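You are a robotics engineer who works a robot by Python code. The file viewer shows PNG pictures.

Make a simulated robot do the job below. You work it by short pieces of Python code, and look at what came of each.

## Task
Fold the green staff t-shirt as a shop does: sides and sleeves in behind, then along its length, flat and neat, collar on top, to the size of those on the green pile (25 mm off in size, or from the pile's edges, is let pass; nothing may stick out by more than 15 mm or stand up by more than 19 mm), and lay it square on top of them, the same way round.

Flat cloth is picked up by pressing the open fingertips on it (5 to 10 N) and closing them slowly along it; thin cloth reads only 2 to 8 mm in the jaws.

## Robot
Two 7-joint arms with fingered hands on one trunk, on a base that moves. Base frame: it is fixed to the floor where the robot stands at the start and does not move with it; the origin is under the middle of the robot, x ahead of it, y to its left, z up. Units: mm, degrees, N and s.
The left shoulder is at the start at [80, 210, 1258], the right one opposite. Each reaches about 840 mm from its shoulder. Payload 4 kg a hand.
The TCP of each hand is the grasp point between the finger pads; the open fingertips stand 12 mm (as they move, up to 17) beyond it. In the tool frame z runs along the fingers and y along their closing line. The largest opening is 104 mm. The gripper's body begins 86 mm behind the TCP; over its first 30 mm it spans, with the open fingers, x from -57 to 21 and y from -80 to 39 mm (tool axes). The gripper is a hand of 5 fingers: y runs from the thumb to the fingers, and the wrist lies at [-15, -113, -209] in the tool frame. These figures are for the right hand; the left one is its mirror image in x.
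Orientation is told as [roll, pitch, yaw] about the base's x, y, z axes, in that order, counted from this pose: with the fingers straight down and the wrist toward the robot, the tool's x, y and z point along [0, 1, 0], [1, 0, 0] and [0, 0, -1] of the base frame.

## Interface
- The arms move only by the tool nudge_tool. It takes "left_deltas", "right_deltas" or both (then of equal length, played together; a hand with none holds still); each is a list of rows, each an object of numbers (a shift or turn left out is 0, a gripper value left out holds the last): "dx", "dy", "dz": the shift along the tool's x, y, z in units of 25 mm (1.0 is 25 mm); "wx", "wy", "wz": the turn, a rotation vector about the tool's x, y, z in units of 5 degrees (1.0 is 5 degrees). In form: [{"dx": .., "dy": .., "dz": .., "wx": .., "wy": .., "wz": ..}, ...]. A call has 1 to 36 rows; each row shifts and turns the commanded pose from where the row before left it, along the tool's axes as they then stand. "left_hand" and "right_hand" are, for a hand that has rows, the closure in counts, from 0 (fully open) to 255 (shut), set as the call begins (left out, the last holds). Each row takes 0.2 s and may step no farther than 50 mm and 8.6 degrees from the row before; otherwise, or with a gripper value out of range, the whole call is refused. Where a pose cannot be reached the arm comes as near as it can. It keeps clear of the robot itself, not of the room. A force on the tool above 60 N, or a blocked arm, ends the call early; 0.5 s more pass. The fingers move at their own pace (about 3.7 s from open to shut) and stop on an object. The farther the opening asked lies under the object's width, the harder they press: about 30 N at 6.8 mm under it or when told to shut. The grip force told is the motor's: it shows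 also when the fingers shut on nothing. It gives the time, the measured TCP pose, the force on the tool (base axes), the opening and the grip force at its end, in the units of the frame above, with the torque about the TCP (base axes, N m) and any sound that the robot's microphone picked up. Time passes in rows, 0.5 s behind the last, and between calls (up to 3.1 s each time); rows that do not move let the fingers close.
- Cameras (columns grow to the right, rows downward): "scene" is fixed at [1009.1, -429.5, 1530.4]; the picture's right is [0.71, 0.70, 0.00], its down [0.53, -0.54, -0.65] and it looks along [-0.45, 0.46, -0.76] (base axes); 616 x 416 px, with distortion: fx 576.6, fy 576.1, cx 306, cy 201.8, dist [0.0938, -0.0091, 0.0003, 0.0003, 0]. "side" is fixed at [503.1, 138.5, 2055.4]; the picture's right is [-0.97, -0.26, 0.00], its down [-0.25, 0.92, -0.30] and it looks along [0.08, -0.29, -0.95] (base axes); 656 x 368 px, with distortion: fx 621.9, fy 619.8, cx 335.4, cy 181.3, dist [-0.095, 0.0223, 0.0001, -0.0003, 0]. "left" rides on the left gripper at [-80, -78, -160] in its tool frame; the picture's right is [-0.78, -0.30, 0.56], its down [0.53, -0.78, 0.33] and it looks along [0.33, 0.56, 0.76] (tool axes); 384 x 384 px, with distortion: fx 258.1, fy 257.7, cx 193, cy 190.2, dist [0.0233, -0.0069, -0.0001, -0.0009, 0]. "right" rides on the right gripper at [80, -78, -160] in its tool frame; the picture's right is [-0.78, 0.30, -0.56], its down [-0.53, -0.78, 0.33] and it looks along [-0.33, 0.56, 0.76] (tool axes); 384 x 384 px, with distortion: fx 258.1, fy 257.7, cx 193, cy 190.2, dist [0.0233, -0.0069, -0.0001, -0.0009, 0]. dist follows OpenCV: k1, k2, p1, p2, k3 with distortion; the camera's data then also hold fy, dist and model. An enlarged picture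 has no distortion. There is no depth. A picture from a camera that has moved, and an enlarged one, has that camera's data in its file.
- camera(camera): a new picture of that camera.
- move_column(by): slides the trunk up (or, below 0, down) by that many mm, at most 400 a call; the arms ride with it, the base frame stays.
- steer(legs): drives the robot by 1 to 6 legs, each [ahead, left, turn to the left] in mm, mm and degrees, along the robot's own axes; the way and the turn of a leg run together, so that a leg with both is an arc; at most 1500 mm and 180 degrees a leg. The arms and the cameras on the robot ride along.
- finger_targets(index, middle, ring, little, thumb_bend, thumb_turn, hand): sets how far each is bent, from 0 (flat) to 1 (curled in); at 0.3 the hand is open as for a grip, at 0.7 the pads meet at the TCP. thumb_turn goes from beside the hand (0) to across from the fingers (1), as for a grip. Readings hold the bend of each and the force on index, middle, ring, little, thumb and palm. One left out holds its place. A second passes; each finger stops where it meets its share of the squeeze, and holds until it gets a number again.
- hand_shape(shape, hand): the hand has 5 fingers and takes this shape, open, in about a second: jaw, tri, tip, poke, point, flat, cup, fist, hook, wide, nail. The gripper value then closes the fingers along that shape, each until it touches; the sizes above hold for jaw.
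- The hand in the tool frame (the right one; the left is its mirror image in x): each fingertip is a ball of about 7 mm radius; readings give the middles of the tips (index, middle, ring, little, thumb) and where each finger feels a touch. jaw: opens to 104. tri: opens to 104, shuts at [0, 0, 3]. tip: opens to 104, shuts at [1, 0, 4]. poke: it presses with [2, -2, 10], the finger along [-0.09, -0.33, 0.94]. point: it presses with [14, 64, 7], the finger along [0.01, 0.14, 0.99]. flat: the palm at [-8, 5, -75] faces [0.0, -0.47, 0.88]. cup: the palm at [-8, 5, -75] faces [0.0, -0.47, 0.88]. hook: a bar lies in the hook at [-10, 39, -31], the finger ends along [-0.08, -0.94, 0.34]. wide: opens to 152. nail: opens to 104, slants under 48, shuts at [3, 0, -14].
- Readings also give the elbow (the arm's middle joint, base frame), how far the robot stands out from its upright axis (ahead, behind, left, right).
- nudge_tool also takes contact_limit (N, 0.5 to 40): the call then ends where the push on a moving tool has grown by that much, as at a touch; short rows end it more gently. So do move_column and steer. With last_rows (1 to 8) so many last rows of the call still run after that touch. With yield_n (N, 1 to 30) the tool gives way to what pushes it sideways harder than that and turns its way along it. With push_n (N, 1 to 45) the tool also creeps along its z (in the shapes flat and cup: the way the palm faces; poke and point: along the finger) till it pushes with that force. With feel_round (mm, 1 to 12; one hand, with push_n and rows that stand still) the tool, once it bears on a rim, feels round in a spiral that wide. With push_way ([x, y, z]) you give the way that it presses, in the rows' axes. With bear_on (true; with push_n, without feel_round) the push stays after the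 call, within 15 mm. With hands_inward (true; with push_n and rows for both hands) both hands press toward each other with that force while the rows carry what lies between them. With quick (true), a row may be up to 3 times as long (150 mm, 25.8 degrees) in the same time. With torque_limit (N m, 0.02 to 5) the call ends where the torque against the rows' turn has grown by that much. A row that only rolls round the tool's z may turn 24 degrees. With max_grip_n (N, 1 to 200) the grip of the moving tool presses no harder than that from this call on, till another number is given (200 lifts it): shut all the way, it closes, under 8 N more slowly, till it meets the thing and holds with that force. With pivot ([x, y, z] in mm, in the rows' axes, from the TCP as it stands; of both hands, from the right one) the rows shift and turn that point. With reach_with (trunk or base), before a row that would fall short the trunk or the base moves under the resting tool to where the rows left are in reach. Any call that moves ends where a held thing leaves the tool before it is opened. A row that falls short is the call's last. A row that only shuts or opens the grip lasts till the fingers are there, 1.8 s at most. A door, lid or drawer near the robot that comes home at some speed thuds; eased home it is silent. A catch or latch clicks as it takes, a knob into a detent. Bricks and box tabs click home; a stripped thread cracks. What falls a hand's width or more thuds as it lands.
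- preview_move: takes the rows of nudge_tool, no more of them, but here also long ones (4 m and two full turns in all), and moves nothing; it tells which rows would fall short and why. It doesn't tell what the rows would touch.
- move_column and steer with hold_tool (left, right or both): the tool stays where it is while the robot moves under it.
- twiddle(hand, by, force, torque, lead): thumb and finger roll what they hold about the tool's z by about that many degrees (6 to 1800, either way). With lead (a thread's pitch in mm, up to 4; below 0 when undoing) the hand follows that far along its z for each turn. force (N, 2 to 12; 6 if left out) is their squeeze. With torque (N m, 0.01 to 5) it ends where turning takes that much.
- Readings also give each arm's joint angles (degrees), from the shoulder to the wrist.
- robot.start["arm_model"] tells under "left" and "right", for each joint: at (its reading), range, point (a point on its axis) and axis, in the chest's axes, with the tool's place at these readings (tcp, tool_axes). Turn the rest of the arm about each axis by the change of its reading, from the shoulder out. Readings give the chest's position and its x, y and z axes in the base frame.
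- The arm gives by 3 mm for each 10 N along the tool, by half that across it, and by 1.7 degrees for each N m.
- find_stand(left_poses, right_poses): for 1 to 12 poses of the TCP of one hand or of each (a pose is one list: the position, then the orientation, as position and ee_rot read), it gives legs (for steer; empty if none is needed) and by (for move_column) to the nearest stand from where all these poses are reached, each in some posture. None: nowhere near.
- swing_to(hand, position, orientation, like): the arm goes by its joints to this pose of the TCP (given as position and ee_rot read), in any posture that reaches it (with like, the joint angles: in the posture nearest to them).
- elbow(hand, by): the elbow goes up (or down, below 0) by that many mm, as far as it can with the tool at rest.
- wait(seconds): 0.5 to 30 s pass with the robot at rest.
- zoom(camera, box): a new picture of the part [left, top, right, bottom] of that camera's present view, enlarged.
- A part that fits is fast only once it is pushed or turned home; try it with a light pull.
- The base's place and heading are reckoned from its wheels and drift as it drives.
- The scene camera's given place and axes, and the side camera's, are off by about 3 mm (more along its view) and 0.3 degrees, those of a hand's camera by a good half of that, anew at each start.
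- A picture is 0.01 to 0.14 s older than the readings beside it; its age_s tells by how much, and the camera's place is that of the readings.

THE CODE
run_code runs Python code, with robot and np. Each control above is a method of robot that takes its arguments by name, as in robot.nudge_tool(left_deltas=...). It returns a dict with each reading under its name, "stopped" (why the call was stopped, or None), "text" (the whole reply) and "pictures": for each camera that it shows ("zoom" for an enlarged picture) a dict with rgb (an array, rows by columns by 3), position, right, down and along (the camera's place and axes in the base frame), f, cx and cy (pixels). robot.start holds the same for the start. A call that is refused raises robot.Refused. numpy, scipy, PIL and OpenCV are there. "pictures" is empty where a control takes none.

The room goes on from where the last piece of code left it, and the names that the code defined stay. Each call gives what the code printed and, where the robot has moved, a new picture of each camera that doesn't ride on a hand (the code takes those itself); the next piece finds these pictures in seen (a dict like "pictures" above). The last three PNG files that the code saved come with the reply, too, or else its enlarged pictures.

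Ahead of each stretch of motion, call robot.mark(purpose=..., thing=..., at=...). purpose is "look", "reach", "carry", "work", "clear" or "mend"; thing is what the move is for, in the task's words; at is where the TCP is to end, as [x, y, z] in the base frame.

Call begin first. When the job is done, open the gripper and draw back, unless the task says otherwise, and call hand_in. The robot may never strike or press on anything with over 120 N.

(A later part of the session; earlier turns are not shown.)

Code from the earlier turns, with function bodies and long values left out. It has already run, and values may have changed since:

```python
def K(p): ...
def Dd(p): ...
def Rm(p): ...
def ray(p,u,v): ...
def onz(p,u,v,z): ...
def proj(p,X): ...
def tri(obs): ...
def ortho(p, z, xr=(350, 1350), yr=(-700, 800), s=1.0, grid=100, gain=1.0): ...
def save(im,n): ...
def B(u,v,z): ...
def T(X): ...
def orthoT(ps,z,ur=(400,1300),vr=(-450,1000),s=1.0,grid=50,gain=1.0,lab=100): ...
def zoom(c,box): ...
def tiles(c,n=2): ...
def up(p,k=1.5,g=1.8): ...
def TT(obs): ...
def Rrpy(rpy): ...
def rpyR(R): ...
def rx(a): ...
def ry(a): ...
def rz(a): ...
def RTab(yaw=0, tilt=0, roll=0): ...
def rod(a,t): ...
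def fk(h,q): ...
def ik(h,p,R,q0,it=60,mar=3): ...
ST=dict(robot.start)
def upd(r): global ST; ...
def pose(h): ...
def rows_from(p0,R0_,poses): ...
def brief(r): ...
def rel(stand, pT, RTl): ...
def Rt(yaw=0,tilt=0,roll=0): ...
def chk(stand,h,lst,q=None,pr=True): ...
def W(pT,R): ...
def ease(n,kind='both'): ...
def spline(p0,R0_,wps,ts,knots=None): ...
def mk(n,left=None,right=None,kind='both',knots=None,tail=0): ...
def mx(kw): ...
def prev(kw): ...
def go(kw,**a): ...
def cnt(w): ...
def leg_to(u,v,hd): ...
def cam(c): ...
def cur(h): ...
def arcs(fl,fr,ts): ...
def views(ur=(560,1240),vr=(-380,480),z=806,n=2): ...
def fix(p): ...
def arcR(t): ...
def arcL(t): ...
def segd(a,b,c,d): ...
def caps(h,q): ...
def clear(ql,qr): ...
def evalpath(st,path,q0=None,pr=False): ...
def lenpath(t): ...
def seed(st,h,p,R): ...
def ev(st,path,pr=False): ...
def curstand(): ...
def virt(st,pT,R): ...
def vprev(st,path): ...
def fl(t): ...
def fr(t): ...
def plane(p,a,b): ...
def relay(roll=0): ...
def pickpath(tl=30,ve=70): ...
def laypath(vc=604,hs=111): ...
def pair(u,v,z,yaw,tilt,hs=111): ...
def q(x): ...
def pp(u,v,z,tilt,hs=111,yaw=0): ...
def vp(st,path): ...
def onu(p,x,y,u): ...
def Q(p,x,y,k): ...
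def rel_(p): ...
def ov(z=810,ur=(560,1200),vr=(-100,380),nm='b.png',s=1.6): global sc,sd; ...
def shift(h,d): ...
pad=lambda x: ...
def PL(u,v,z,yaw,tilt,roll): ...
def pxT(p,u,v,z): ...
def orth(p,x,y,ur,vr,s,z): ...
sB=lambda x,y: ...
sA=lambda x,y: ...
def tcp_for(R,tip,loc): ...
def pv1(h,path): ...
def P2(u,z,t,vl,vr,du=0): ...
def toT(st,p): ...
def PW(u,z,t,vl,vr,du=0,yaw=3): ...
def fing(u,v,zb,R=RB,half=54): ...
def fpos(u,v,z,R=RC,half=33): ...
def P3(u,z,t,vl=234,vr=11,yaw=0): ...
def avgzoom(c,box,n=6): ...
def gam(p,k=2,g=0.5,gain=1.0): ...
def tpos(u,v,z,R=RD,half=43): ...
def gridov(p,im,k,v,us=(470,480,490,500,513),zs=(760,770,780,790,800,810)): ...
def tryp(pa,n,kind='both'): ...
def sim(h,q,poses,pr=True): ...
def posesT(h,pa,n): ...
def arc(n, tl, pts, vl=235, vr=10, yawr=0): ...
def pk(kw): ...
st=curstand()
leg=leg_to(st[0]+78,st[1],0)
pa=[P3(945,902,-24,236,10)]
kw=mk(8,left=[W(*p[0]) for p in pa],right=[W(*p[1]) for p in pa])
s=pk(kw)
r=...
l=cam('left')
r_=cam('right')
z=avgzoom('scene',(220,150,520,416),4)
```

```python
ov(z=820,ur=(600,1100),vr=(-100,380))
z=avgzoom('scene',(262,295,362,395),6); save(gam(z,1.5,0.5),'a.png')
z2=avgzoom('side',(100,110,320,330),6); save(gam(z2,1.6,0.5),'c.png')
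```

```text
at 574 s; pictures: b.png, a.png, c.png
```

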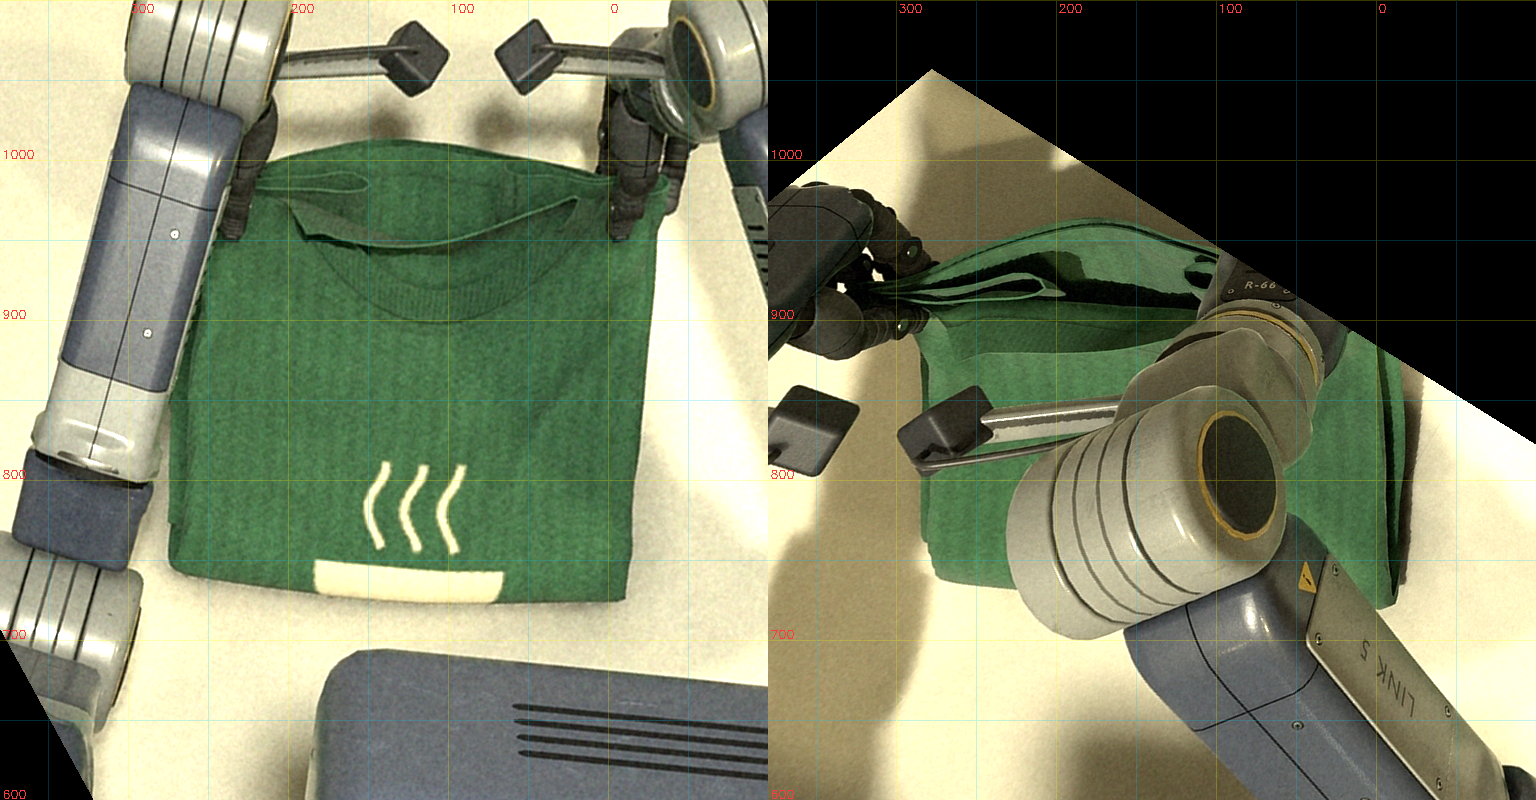

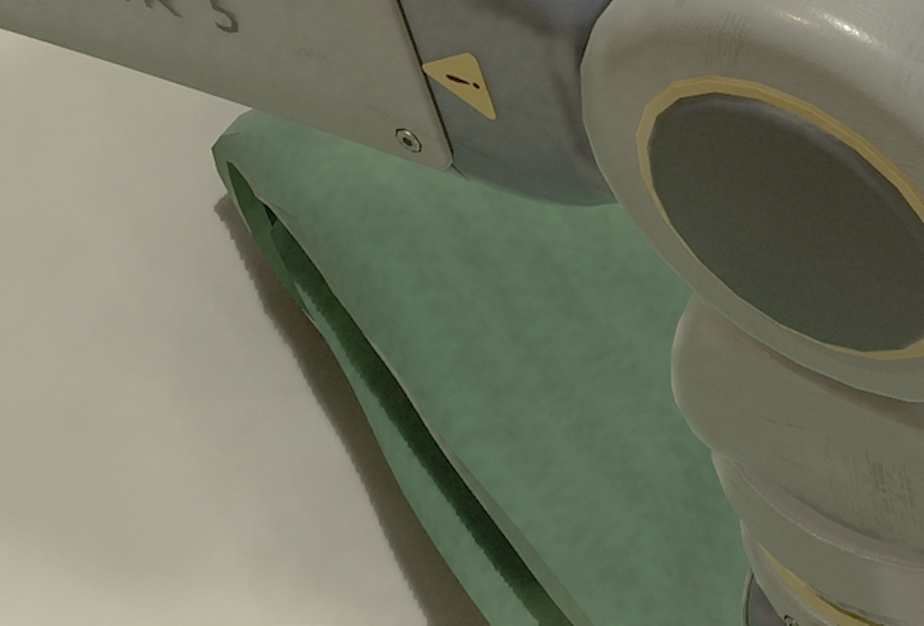

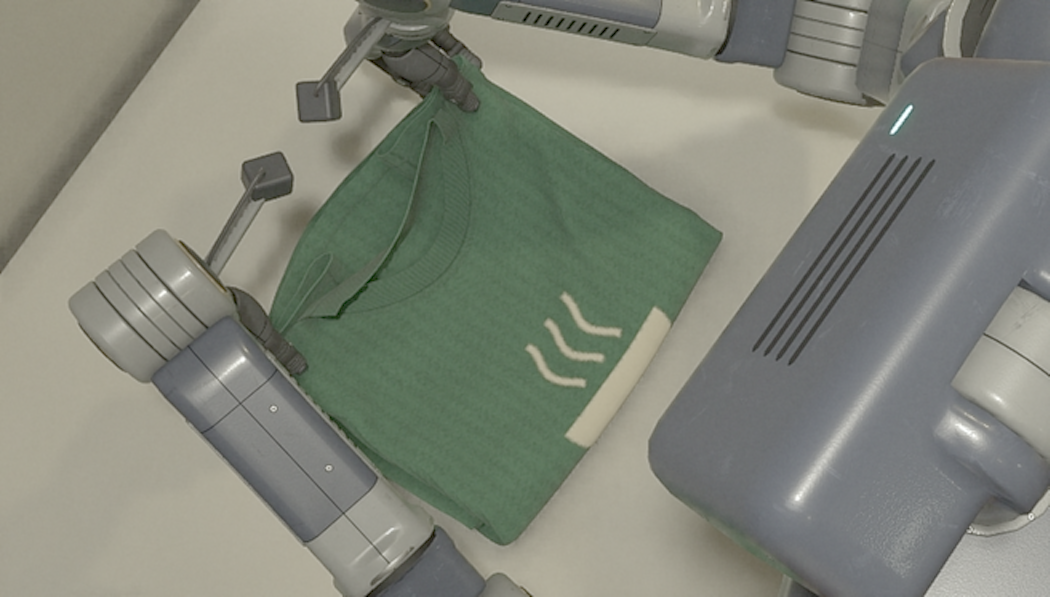

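```python
import linecache
fn=mk.__code__.co_filename; print(fn, arc.__code__.co_filename)
import re
pat=re.sub(r'\d+',r'(\\d+)',re.escape(fn).replace('\\ ',' '))
ks=[k for k in linecache.cache if re.fullmatch(pat,k)]
print(len(ks))
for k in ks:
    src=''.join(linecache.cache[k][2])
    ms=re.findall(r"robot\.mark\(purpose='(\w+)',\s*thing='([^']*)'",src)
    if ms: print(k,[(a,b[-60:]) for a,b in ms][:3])
```

```text
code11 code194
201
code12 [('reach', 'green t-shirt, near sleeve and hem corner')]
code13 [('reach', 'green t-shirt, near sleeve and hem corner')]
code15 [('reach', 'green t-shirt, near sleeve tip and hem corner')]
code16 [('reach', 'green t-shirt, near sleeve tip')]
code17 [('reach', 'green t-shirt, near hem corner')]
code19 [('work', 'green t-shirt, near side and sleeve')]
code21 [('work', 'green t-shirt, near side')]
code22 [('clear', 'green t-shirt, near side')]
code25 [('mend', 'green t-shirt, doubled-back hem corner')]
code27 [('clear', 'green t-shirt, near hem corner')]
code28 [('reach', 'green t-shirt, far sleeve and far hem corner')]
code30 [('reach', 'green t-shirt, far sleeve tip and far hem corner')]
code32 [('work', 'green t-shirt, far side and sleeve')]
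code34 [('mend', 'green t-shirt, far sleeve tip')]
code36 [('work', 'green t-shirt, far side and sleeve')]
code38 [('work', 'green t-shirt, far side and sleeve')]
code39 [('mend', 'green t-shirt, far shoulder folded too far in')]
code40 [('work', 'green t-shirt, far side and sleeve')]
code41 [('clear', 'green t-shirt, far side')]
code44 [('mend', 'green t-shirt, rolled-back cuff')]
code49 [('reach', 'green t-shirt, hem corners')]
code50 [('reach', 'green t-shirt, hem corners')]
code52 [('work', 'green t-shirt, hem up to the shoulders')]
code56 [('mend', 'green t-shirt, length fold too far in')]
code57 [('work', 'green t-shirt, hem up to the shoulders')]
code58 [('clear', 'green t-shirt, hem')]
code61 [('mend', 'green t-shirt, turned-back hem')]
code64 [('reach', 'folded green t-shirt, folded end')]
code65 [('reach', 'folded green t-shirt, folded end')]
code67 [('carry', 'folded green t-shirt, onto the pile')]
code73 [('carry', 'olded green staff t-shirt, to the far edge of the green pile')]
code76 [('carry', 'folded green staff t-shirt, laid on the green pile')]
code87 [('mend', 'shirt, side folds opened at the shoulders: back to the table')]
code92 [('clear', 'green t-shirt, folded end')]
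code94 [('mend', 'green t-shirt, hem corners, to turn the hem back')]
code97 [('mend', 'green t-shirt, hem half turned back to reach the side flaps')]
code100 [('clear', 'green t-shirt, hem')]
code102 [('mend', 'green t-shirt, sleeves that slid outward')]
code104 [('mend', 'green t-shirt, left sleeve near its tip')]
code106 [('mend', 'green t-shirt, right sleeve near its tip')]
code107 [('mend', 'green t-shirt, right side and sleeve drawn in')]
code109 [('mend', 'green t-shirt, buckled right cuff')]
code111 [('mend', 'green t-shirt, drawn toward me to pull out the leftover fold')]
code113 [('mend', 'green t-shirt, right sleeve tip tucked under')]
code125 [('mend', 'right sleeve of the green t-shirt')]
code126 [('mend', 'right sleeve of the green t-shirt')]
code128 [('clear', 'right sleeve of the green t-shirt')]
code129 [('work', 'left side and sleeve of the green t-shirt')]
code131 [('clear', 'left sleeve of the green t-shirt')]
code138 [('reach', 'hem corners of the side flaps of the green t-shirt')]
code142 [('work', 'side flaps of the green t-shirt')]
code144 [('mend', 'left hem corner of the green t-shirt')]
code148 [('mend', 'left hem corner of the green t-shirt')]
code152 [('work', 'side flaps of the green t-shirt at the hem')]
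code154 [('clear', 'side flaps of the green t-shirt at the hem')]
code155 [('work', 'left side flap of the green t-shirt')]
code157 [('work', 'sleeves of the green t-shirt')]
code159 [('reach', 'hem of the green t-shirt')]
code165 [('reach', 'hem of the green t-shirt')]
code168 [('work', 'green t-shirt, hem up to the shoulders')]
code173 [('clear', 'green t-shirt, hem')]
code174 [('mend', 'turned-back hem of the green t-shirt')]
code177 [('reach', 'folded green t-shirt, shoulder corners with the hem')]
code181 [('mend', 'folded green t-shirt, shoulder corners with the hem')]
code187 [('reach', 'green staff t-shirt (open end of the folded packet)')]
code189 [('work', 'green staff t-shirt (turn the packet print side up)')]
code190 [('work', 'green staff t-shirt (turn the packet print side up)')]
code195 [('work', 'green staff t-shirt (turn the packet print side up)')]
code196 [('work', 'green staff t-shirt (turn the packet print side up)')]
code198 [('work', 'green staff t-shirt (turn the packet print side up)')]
at 574 s; pictures: none, as the robot has not moved
```

```python
st=curstand()
for dz in (0,60,120):
    for t in (-12,-18,-24,-32):
        s2=(st[0],st[1],st[2],st[3]+dz)
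        path=[P3(925,945,(t-24)/2,236,10),P3(893,985,t,236,10),P3(880,1010,t,236,10),P3(980,1000,t,236,10),P3(1040,920,-22,236,10),P3(1070,830,-22,236,10)]
        print(dz,t,vp(s2,path)[:200])
```

```text
0 -12 every row is in reach
0 -18 every row is in reach
0 -24 every row is in reach
0 -32 every row is in reach
60 -12 every row is in reach
60 -18 every row is in reach
60 -24 every row is in reach
60 -32 every row is in reach
120 -12 left hand would fall short: row 6 (row 6: joint 4 at its end (1 is at the shoulder); short by 25.0 mm and 0.0 degrees; the last pose is in reach with the trunk moved by -50.0 mm; with reach_with the r
120 -18 left hand would fall short: row 6 (row 6: joint 4 at its end (1 is at the shoulder); short by 25.0 mm and 0.0 degrees; the last pose is in reach with the trunk moved by -50.0 mm; with reach_with the r
120 -24 left hand would fall short: row 6 (row 6: joint 4 at its end (1 is at the shoulder); short by 25.0 mm and 0.0 degrees; the last pose is in reach with the trunk moved by -50.0 mm; with reach_with the r
120 -32 left hand would fall short: row 6 (row 6: joint 4 at its end (1 is at the shoulder); short by 25.0 mm and 0.0 degrees; the last pose is in reach with the trunk moved by -50.0 mm; with reach_with the r
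at 574 s; pictures: scene, side
```

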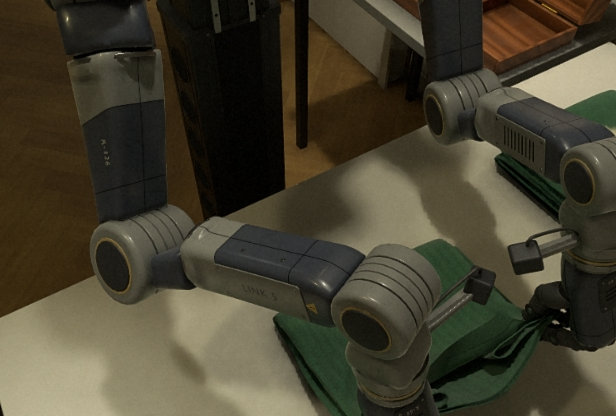

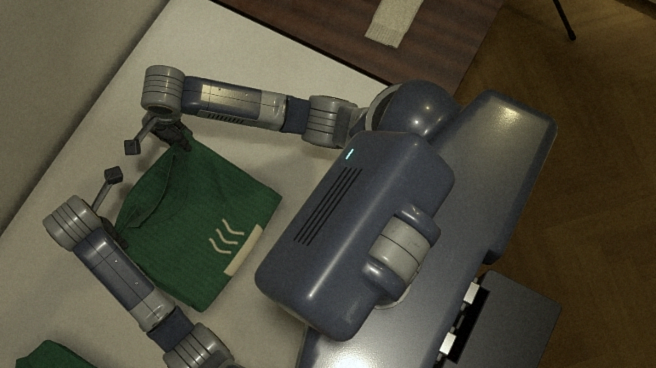

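```python
pa=[P3(927,948,-26,236,10),P3(900,990,-29,236,10)]
kw=mk(12,left=[W(*p[0]) for p in pa],right=[W(*p[1]) for p in pa])
s=pk(kw); print(s)
if 'every row' in s:
    robot.mark(purpose='mend',thing='green staff t-shirt, fold end still tucked under',at=W(*pa[-1][0])[0].tolist())
    r=go(kw)
def look3():
    l=cam('left'); r_=cam('right')
    save(np.hstack([gam(l,2,0.6),gam(r_,2,0.6)]),'c.png')
    z=avgzoom('scene',(255,270,415,416),4); save(gam(z,1.6,0.5),'a.png')
    z2=avgzoom('side',(100,110,320,330),4); save(gam(z2,1.6,0.5),'b.png')
look3()
```

```text
every row is in reach
stopped None t 576.5 base [461.2, 39.7, -13.1] chest [464.0, 38.3, 1253.7]
left T [903.4 242.5 990.4] rpyT [-0.2 29.  -0.2] F [3.  0.9 0.1] w 0.0 g 29.9 ff [0.0, 0.1, 0.1, 0.0, 0.0, 0.1] q [16.6, 52.4, -47.8, 89.3, 37.5, -115.4, 40.5] elb [ 731.  439. 1060.]
right T [902.6  16.3 990.5] rpyT [-0.3 29.4 -0. ] F [-2.4  0.  -1.8] w 0.0 g 30.0 ff [0.1, 0.0, 0.0, 0.0, 0.0, 0.0] q [24.8, 52.8, -51.0, 91.8, 40.6, -115.5, 38.1] elb [ 725. -172. 1062.]
at 578 s; pictures: scene, side, c.png, a.png, b.png
```

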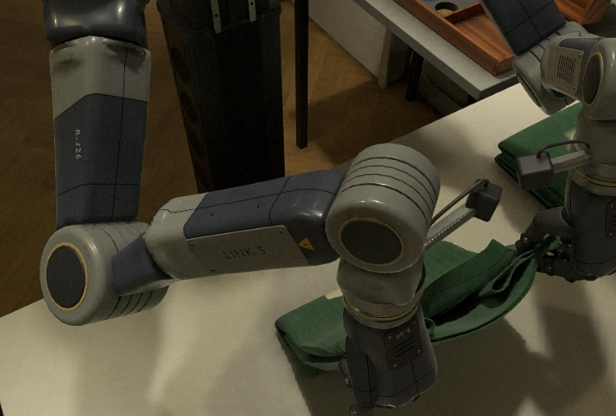

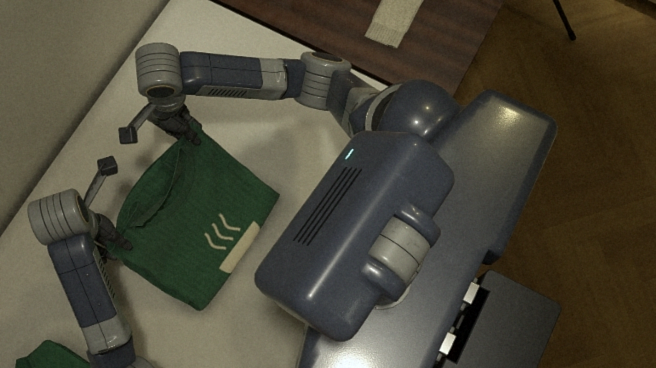

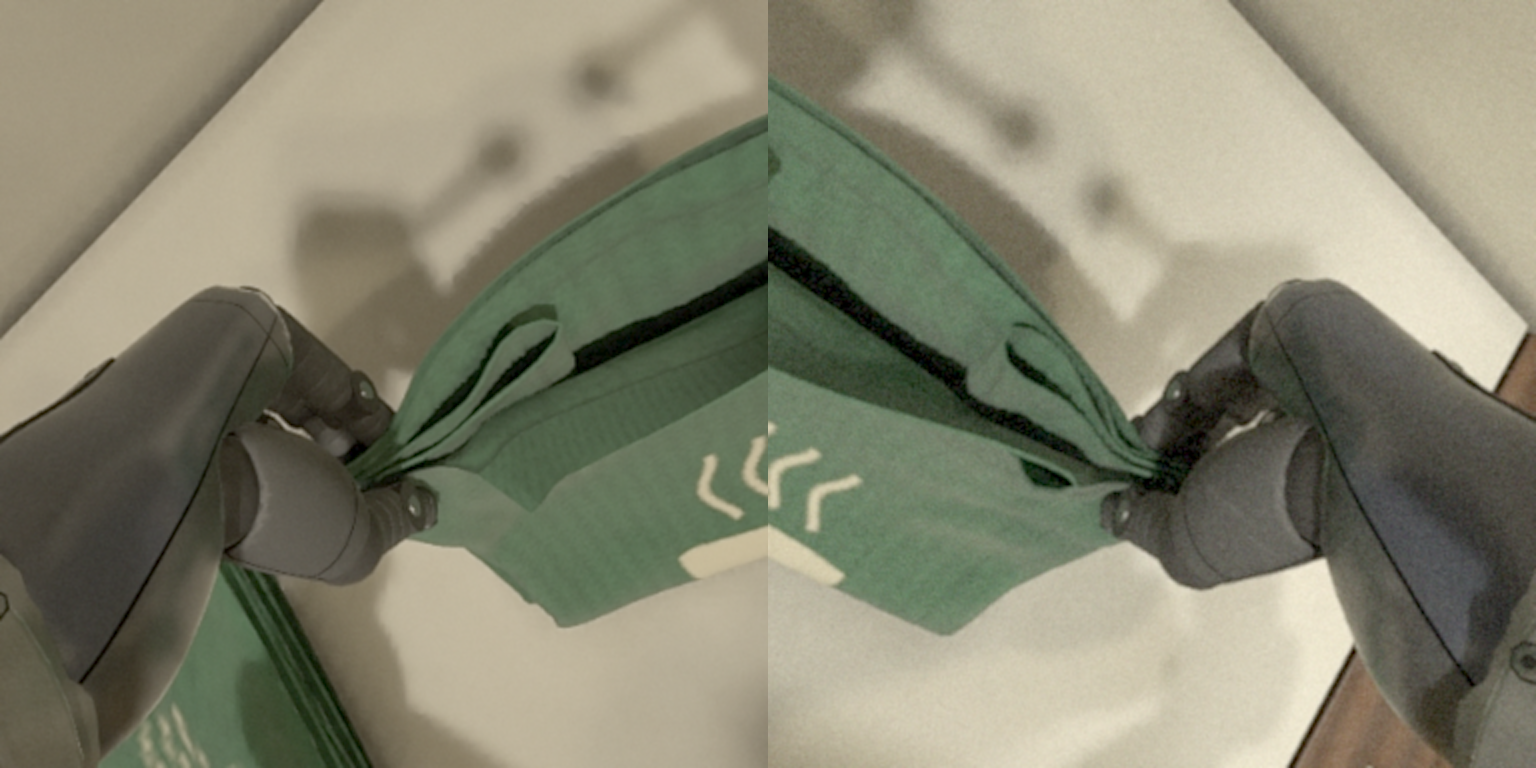

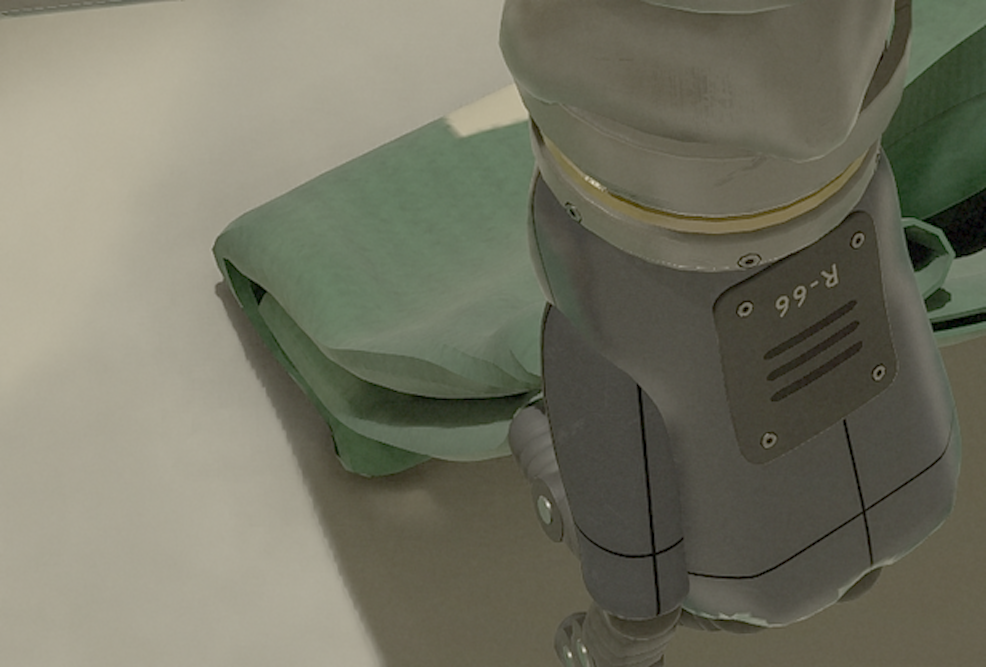

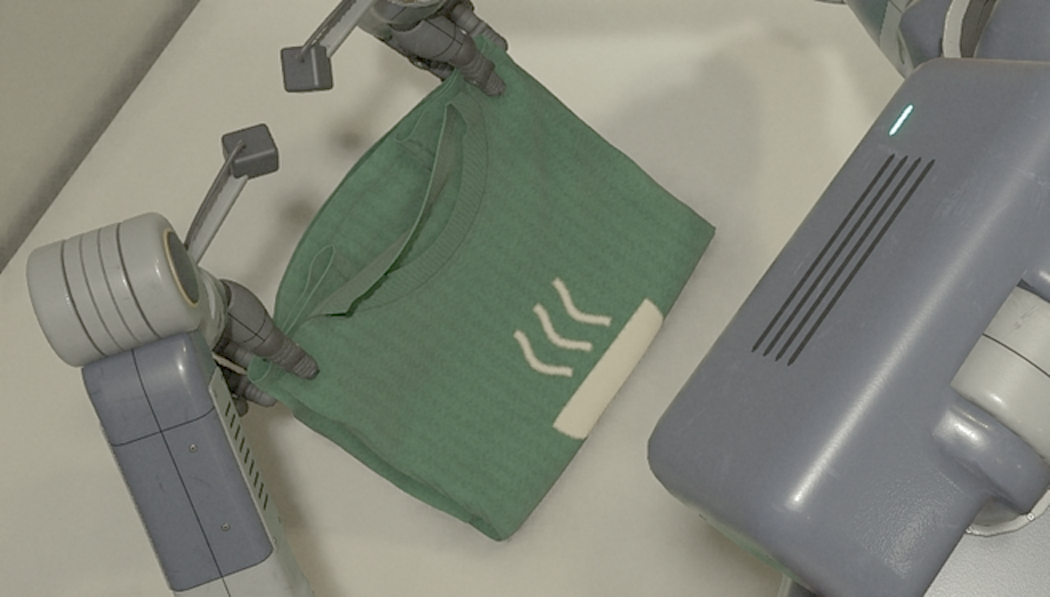

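```python
z=avgzoom('scene',(255,270,415,416),2)
for x,y,zz in [(215,250,815),(350,470,803),(225,285,800),(430,458,812),(500,455,850)]:
    print((x,y),np.round(T(onz(z,(x+.5)/1.6-.5,(y+.5)/1.6-.5,zz))))
z1=avgzoom('scene',(410,220,570,360),12); save(gam(z1,1.8,0.42,1.15),'a.png')
zl=avgzoom('left',(200,60,384,260),10); zr=avgzoom('right',(0,60,184,260),10)
save(np.hstack([gam(zl,2,0.42,1.1),gam(zr,2,0.42,1.1)]),'c.png')
z2=avgzoom('side',(100,120,220,270),10); save(gam(z2,2.2,0.45,1.1),'b.png')
```

```text
(215, 250) [730. -12. 815.]
(350, 470) [805. -11. 803.]
(225, 285) [734. -12. 800.]
(430, 458) [817.   8. 812.]
(500, 455) [841.  14. 850.]
at 578 s; pictures: a.png, c.png, b.png
```

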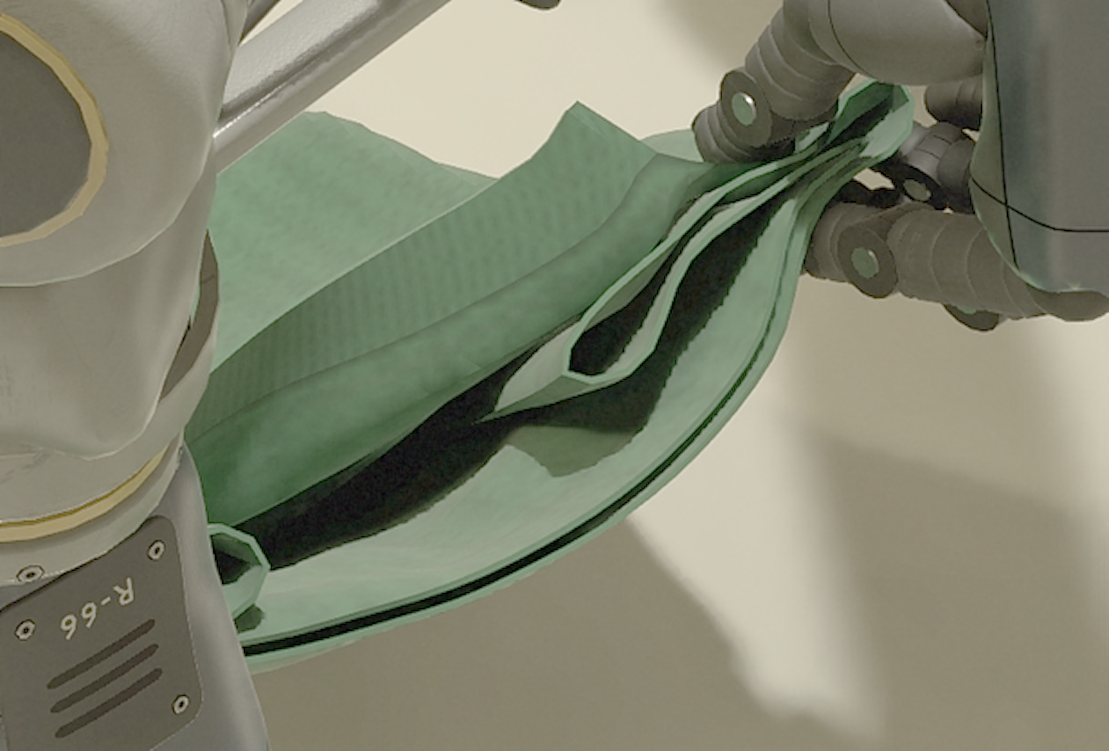

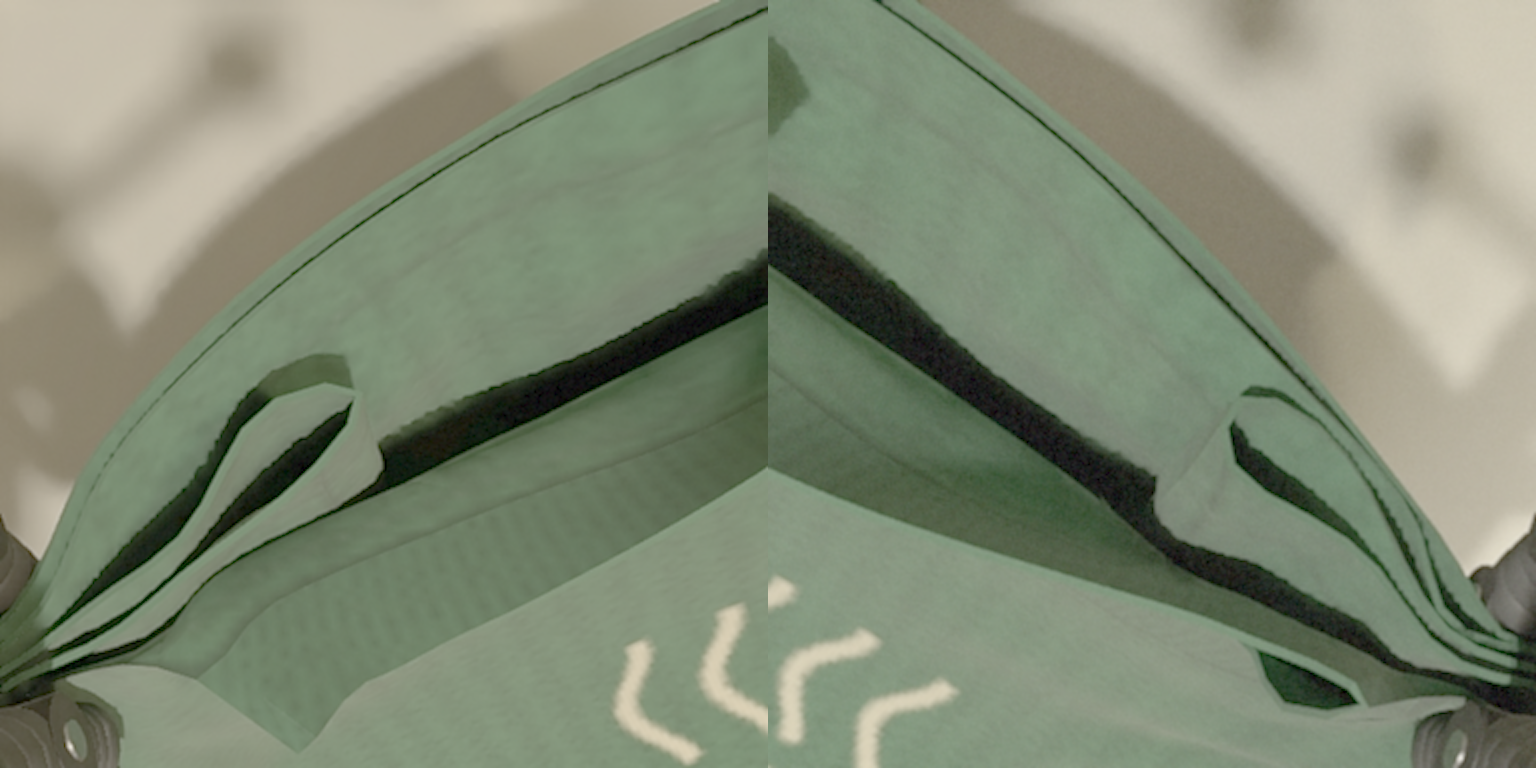

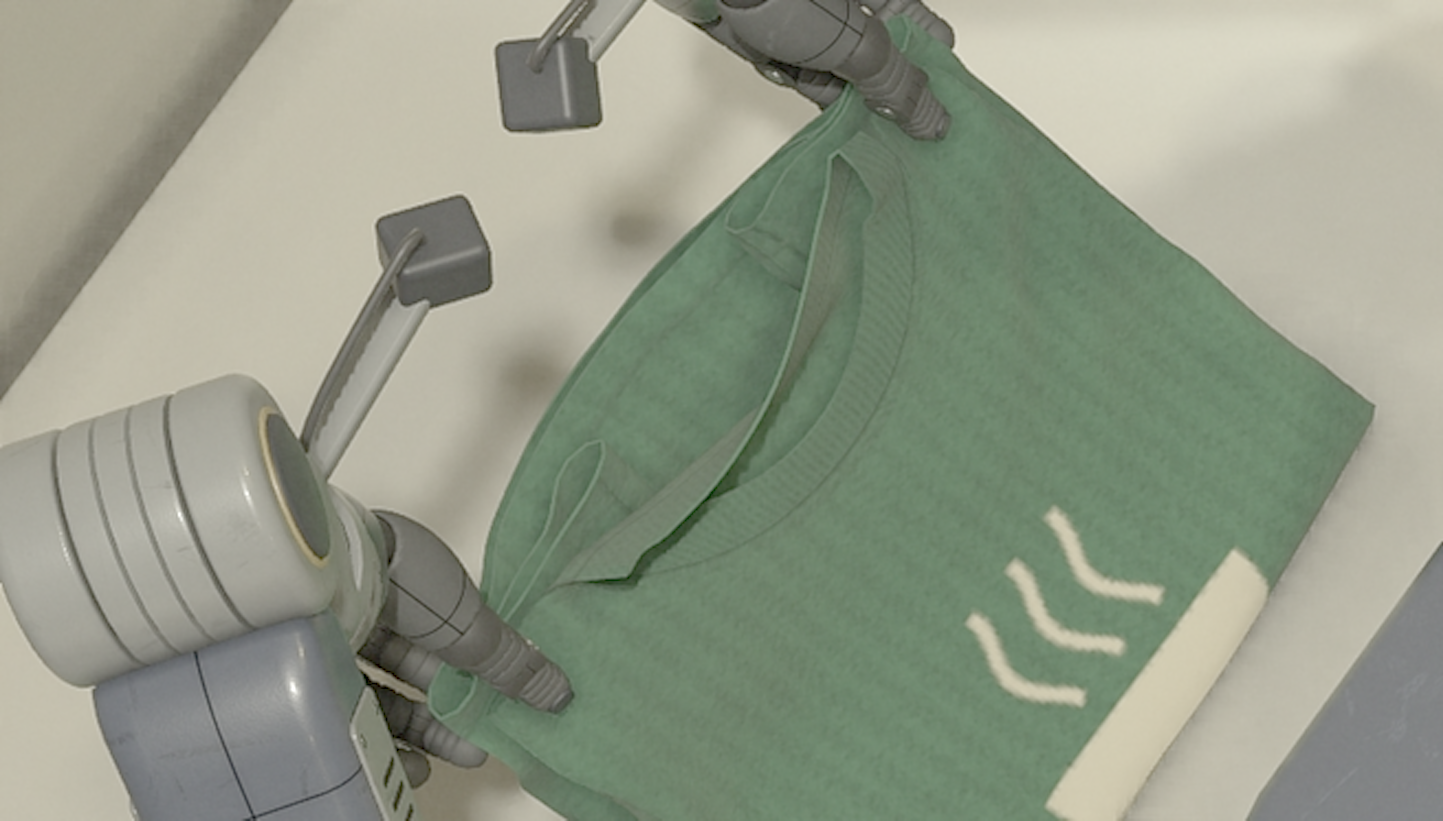

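```python
import time
VL,VR=712,486
def lay(t0=0,t1=-25):
    return [P3(640,1195,t0,VL,VR),P3(640,1145,t0,VL,VR),P3(740,1120,t0-4,VL,VR),P3(850,1055,(t0+t1)/2,VL,VR),P3(915,960,t1,VL,VR),P3(953,878,t1,VL,VR),P3(1000,885,t1,VL,VR)]
q0=(np.array(ST['left_joint angles']),np.array(ST['right_joint angles']))
c=curstand(); print(c)
for st in [(250,320,15,1460),(280,320,15,1460),(280,320,25,1460),(310,320,20,1460),(340,320,20,1460),(280,320,20,1380),(330,320,20,1380)]:
    Rr=rz(st[2]-c[2]); s0=[]
    for h in ('left','right'):
        p,R=cur(h); s0.append((Rr@(p-np.array([c[0],c[1],c[3]]))+np.array([st[0],st[1],st[3]]),Rr@R))
    path=lay()
    print(st,np.round(s0[0][0]),np.round(s0[1][0]),evalpath(st,[tuple(s0)]+path[:4],q0)[0],'|',vp(st,path)[:330])
```

```text
(np.float64(435.9332715766527), np.float64(141.0343942858828), 0.5, 1253.7)
(250, 320, 15, 1460) [ 676.  529. 1197.] [ 732.  310. 1197.] {'e': 0, 'm': 17, 'c': 26, 'z': 1298} | left hand would fall short: row 5, 6, 7 (row 5: joint 4 at its end (1 is at the shoulder); short by 89.0 mm and 9.0 degrees; no clear posture reaches the last pose from here; it does with the base 200.0 mm ahead and 0.0 to the left and the trunk moved by -300.0; with reach_with the robot looks for a place from which the rows are
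(280, 320, 15, 1460) [ 706.  529. 1197.] [ 762.  310. 1197.] {'e': 0, 'm': 16, 'c': 26, 'z': 1299} | left hand would fall short: row 5, 6, 7 (row 5: joint 4 at its end (1 is at the shoulder); short by 66.0 mm and 7.0 degrees; no clear posture reaches the last pose from here; it does with the base 200.0 mm ahead and 0.0 to the left and the trunk moved by -150.0; with reach_with the robot looks for a place from which the rows are
(280, 320, 25, 1460) [ 663.  600. 1197.] [ 756.  393. 1197.] {'e': 0, 'm': 14, 'c': 26, 'z': 1298} | left hand would fall short: row 5, 6, 7 (row 5: joint 4 at its end (1 is at the shoulder); short by 97.0 mm and 10.0 degrees; no clear posture reaches the last pose from here; it does with the base 200.0 mm ahead and 0.0 to the left and the trunk moved by -300.0; with reach_with the robot looks for a place from which the rows ar
(310, 320, 20, 1460) [ 716.  565. 1197.] [ 791.  352. 1197.] {'e': 0, 'm': 14, 'c': 26, 'z': 1298} | left hand would fall short: row 5, 6, 7 (row 5: joint 4 at its end (1 is at the shoulder); short by 58.0 mm and 6.0 degrees; no clear posture reaches the last pose from here; it does with the base 200.0 mm ahead and 0.0 to the left and the trunk moved by -150.0; with reach_with the robot looks for a place from which the rows are
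(340, 320, 20, 1460) [ 746.  565. 1197.] [ 821.  352. 1197.] {'e': 0, 'm': 13, 'c': 26, 'z': 1307} | left hand would fall short: row 5, 6, 7 (row 5: joint 4 at its end (1 is at the shoulder); short by 35.0 mm and 4.0 degrees; no clear posture reaches the last pose from here; it does with the base 200.0 mm ahead and 0.0 to the left and the trunk moved by -150.0; with reach_with the robot looks for a place from which the rows are
(280, 320, 20, 1380) [ 686.  565. 1117.] [ 761.  352. 1117.] {'e': 0, 'm': 13, 'c': 26, 'z': 1271} | left hand would fall short: row 5, 6, 7 (row 5: joint 4 at its end (1 is at the shoulder); short by 61.0 mm and 6.0 degrees; no clear posture reaches the last pose from here; it does with the base 200.0 mm ahead and 0.0 to the left and the trunk moved by -150.0; with reach_with the robot looks for a place from which the rows are
(330, 320, 20, 1380) [ 736.  565. 1117.] [ 811.  352. 1117.] {'e': 0, 'm': 11, 'c': 26, 'z': 1257} | left hand would fall short: row 5, 6, 7 (row 5: joint 4 at its end (1 is at the shoulder); short by 20.0 mm and 2.0 degrees; no clear posture reaches the last pose from here; it does with the base 200.0 mm ahead and 0.0 to the left; with reach_with the robot looks for a place from which the rows are in reach) | right hand would
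at 578 s; pictures: scene, side
```

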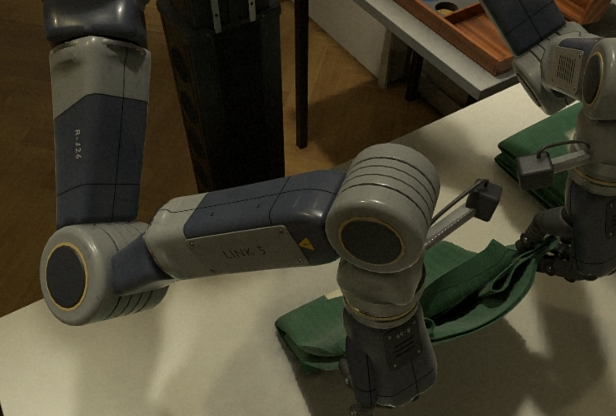

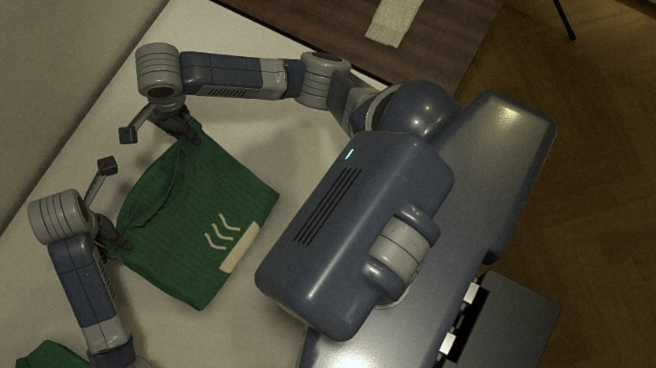

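```python
def lay(t0=5,t1=-22):
    return [P3(635,1180,t0,VL,VR),P3(635,1135,t0,VL,VR),P3(705,1100,t0-4,VL,VR),P3(830,1000,(t0+t1)/2,VL,VR),P3(900,935,t1,VL,VR),P3(953,878,t1,VL,VR),P3(990,885,t1+4,VL,VR)]
for st in [(330,325,12,1300),(360,325,12,1300),(360,325,20,1300),(390,325,12,1300),(390,325,20,1300),(360,325,12,1360),(390,325,12,1360),(390,325,20,1360),(420,325,20,1360),(390,325,12,1400),(420,325,12,1400)]:
    s0=(( np.array([st[0],st[1],0])+rz(st[2])@np.array([480,113,1195]),Rt(st[2],5)),( np.array([st[0],st[1],0])+rz(st[2])@np.array([480,-113,1195]),Rt(st[2],5)))
    path=[s0]+lay()
    print(st,evalpath(st,path,q0)[0],'|',re.sub(r'; (no clear|with reach|the last|another)[^|]*','',vp(st,path))[:300])
```

```text
(330, 325, 12, 1300) {'e': 199, 'm': 3, 'c': -17, 'z': 1129} | left hand would fall short: row 7, 8 (row 7: joint 4 at its end (1 is at the shoulder); short by 21.0 mm and 0.0 degrees| right hand would fall short: r
(360, 325, 12, 1300) {'e': 55, 'm': 3, 'c': 1, 'z': 1100} | left hand would fall short: row 8 (row 8: joint 4 at its end (1 is at the shoulder); short by 15.0 mm and 1.0 degrees
(360, 325, 20, 1300) {'e': 200, 'm': 3, 'c': -16, 'z': 1163} | left hand would fall short: row 7, 8 (row 7: joint 4 at its end (1 is at the shoulder); short by 21.0 mm and 0.0 degrees| right hand would fall short: r
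(390, 325, 12, 1300) {'e': 0, 'm': 4, 'c': 16, 'z': 1077} | right hand would fall short: row 2, 3 (row 2: the arm would meet the robot's body; short by 31.0 mm and 1.0 degrees
(390, 325, 20, 1300) {'e': 58, 'm': 3, 'c': -1, 'z': 1131} | left hand would fall short: row 8 (row 8: joint 4 at its end (1 is at the shoulder); short by 16.0 mm and 1.0 degrees| right hand would fall short: row 2 (row 2: the arm would meet the robot's body; short by 49.0 mm and 3.0 degrees
(360, 325, 12, 1360) {'e': 93, 'm': 3, 'c': 6, 'z': 1079} | left hand would fall short: row 7, 8 (row 7: joint 4 at its end (1 is at the shoulder); short by 14.0 mm and 0.0 degrees| right hand would fall short: row 7, 8 (row 7: joint 4 at its end (1 is at the shoulder); short by 10.0 mm and 0.0 degrees
(390, 325, 12, 1360) {'e': 12, 'm': 3, 'c': 13, 'z': 1070} | every row is in reach
(390, 325, 20, 1360) {'e': 95, 'm': 3, 'c': 2, 'z': 1116} | left hand would fall short: row 7, 8 (row 7: joint 4 at its end (1 is at the shoulder); short by 14.0 mm and 0.0 degrees
(420, 325, 20, 1360) {'e': 16, 'm': 3, 'c': 16, 'z': 1076} | every row is in reach
(390, 325, 12, 1400) {'e': 48, 'm': 3, 'c': 8, 'z': 1100} | left hand would fall short: row 7, 8 (row 7: joint 4 at its end (1 is at the shoulder); short by 5.0 mm and 0.0 degrees| right hand would fall short: row 7, 8 (row 7: joint 4 at its end (1 is at the shoulder); short by 5.0 mm and 0.0 degrees
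(420, 325, 12, 1400) {'e': 20, 'm': 3, 'c': -7, 'z': 1099} | every row is in reach
at 578 s; pictures: scene, side
```

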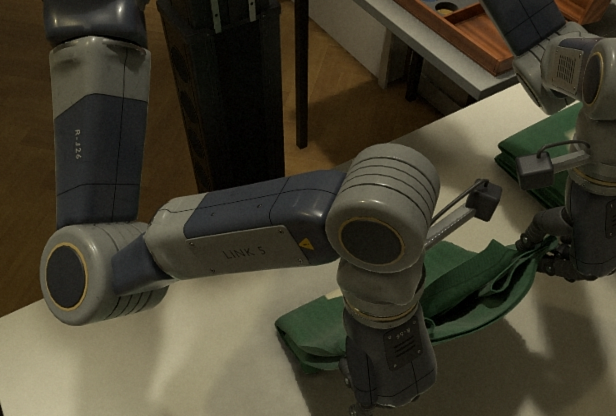

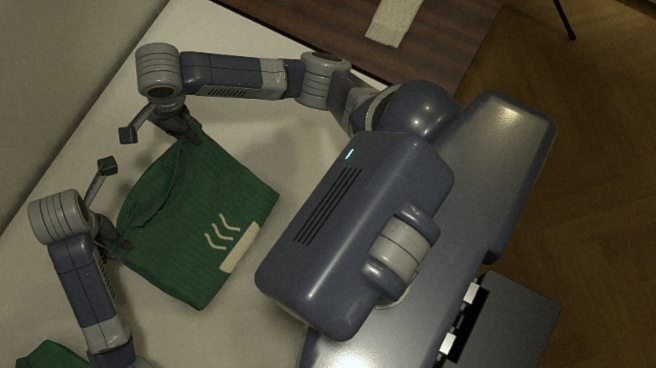

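```python
robot.mark(purpose='carry',thing='folded green staff t-shirt, onto the green pile',at=W((953,712,878),Rt())[0].tolist())
r=upd(robot.move_column(by=106)); brief(r)
pa=[P3(905,1150,-12,236.5,9.5),P3(905,1196,0,236.5,9.5)]
kw=mk(11,left=[W(*p[0]) for p in pa],right=[W(*p[1]) for p in pa])
s=pk(kw); print(s)
if 'every row' in s and r['stopped'] is None: r=go(kw)
l=cam('left'); r_=cam('right')
save(np.hstack([gam(l,2,0.6),gam(r_,2,0.6)]),'c.png')
z=avgzoom('scene',(300,150,616,416),4); save(gam(z,2,0.5),'a.png')
z2=avgzoom('side',(60,80,320,330),4); save(gam(z2,1.6,0.5),'b.png')
```

```text
stopped None t 580.0 base [461.2, 39.7, -13.1] chest [464.6, 38.2, 1359.9]
left T [ 903.2  243.  1095. ] rpyT [-0.3 29.  -0.2] F [ 2.2 -0.8 -0.8] w 0.0 g 29.7 ff [0.0, 0.1, 0.0, 0.0, 0.0, 0.0] q [16.7, 52.1, -48.0, 89.4, 37.5, -115.3, 40.4] elb [ 730.  439. 1165.]
right T [ 902.8   16.1 1095.6] rpyT [-0.3 29.5 -0. ] F [-1.3 -0.6  0. ] w 0.0 g 30.0 ff [0.0, 0.0, 0.0, 0.0, 0.1, 0.2] q [24.8, 52.4, -50.7, 91.8, 40.2, -115.6, 37.9] elb [ 724. -172. 1167.]
every row is in reach
stopped None t 582.8 base [461.2, 39.7, -13.1] chest [464.3, 38.2, 1359.9]
left T [ 908.6  241.8 1196.7] rpyT [-0.   0.2 -0. ] F [ 1.2 -0.4 -1.4] w 0.0 g 30.0 ff [0.0, 0.1, 0.0, 0.0, 0.0, 0.0] q [28.8, 70.2, -63.8, 113.2, 42.4, -106.9, 60.5] elb [ 751.  510. 1250.]
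right T [ 908.2   15.6 1196.5] rpyT [ 0.3 -0.1 -0. ] F [-1.7 -0.4  0.3] w 0.0 g 29.9 ff [0.0, 0.1, 0.1, 0.1, 0.1, 0.0] q [39.3, 71.3, -65.6, 116.7, 46.6, -103.0, 58.3] elb [ 728. -253. 1256.]
at 583 s; pictures: scene, side, c.png, a.png, b.png
```

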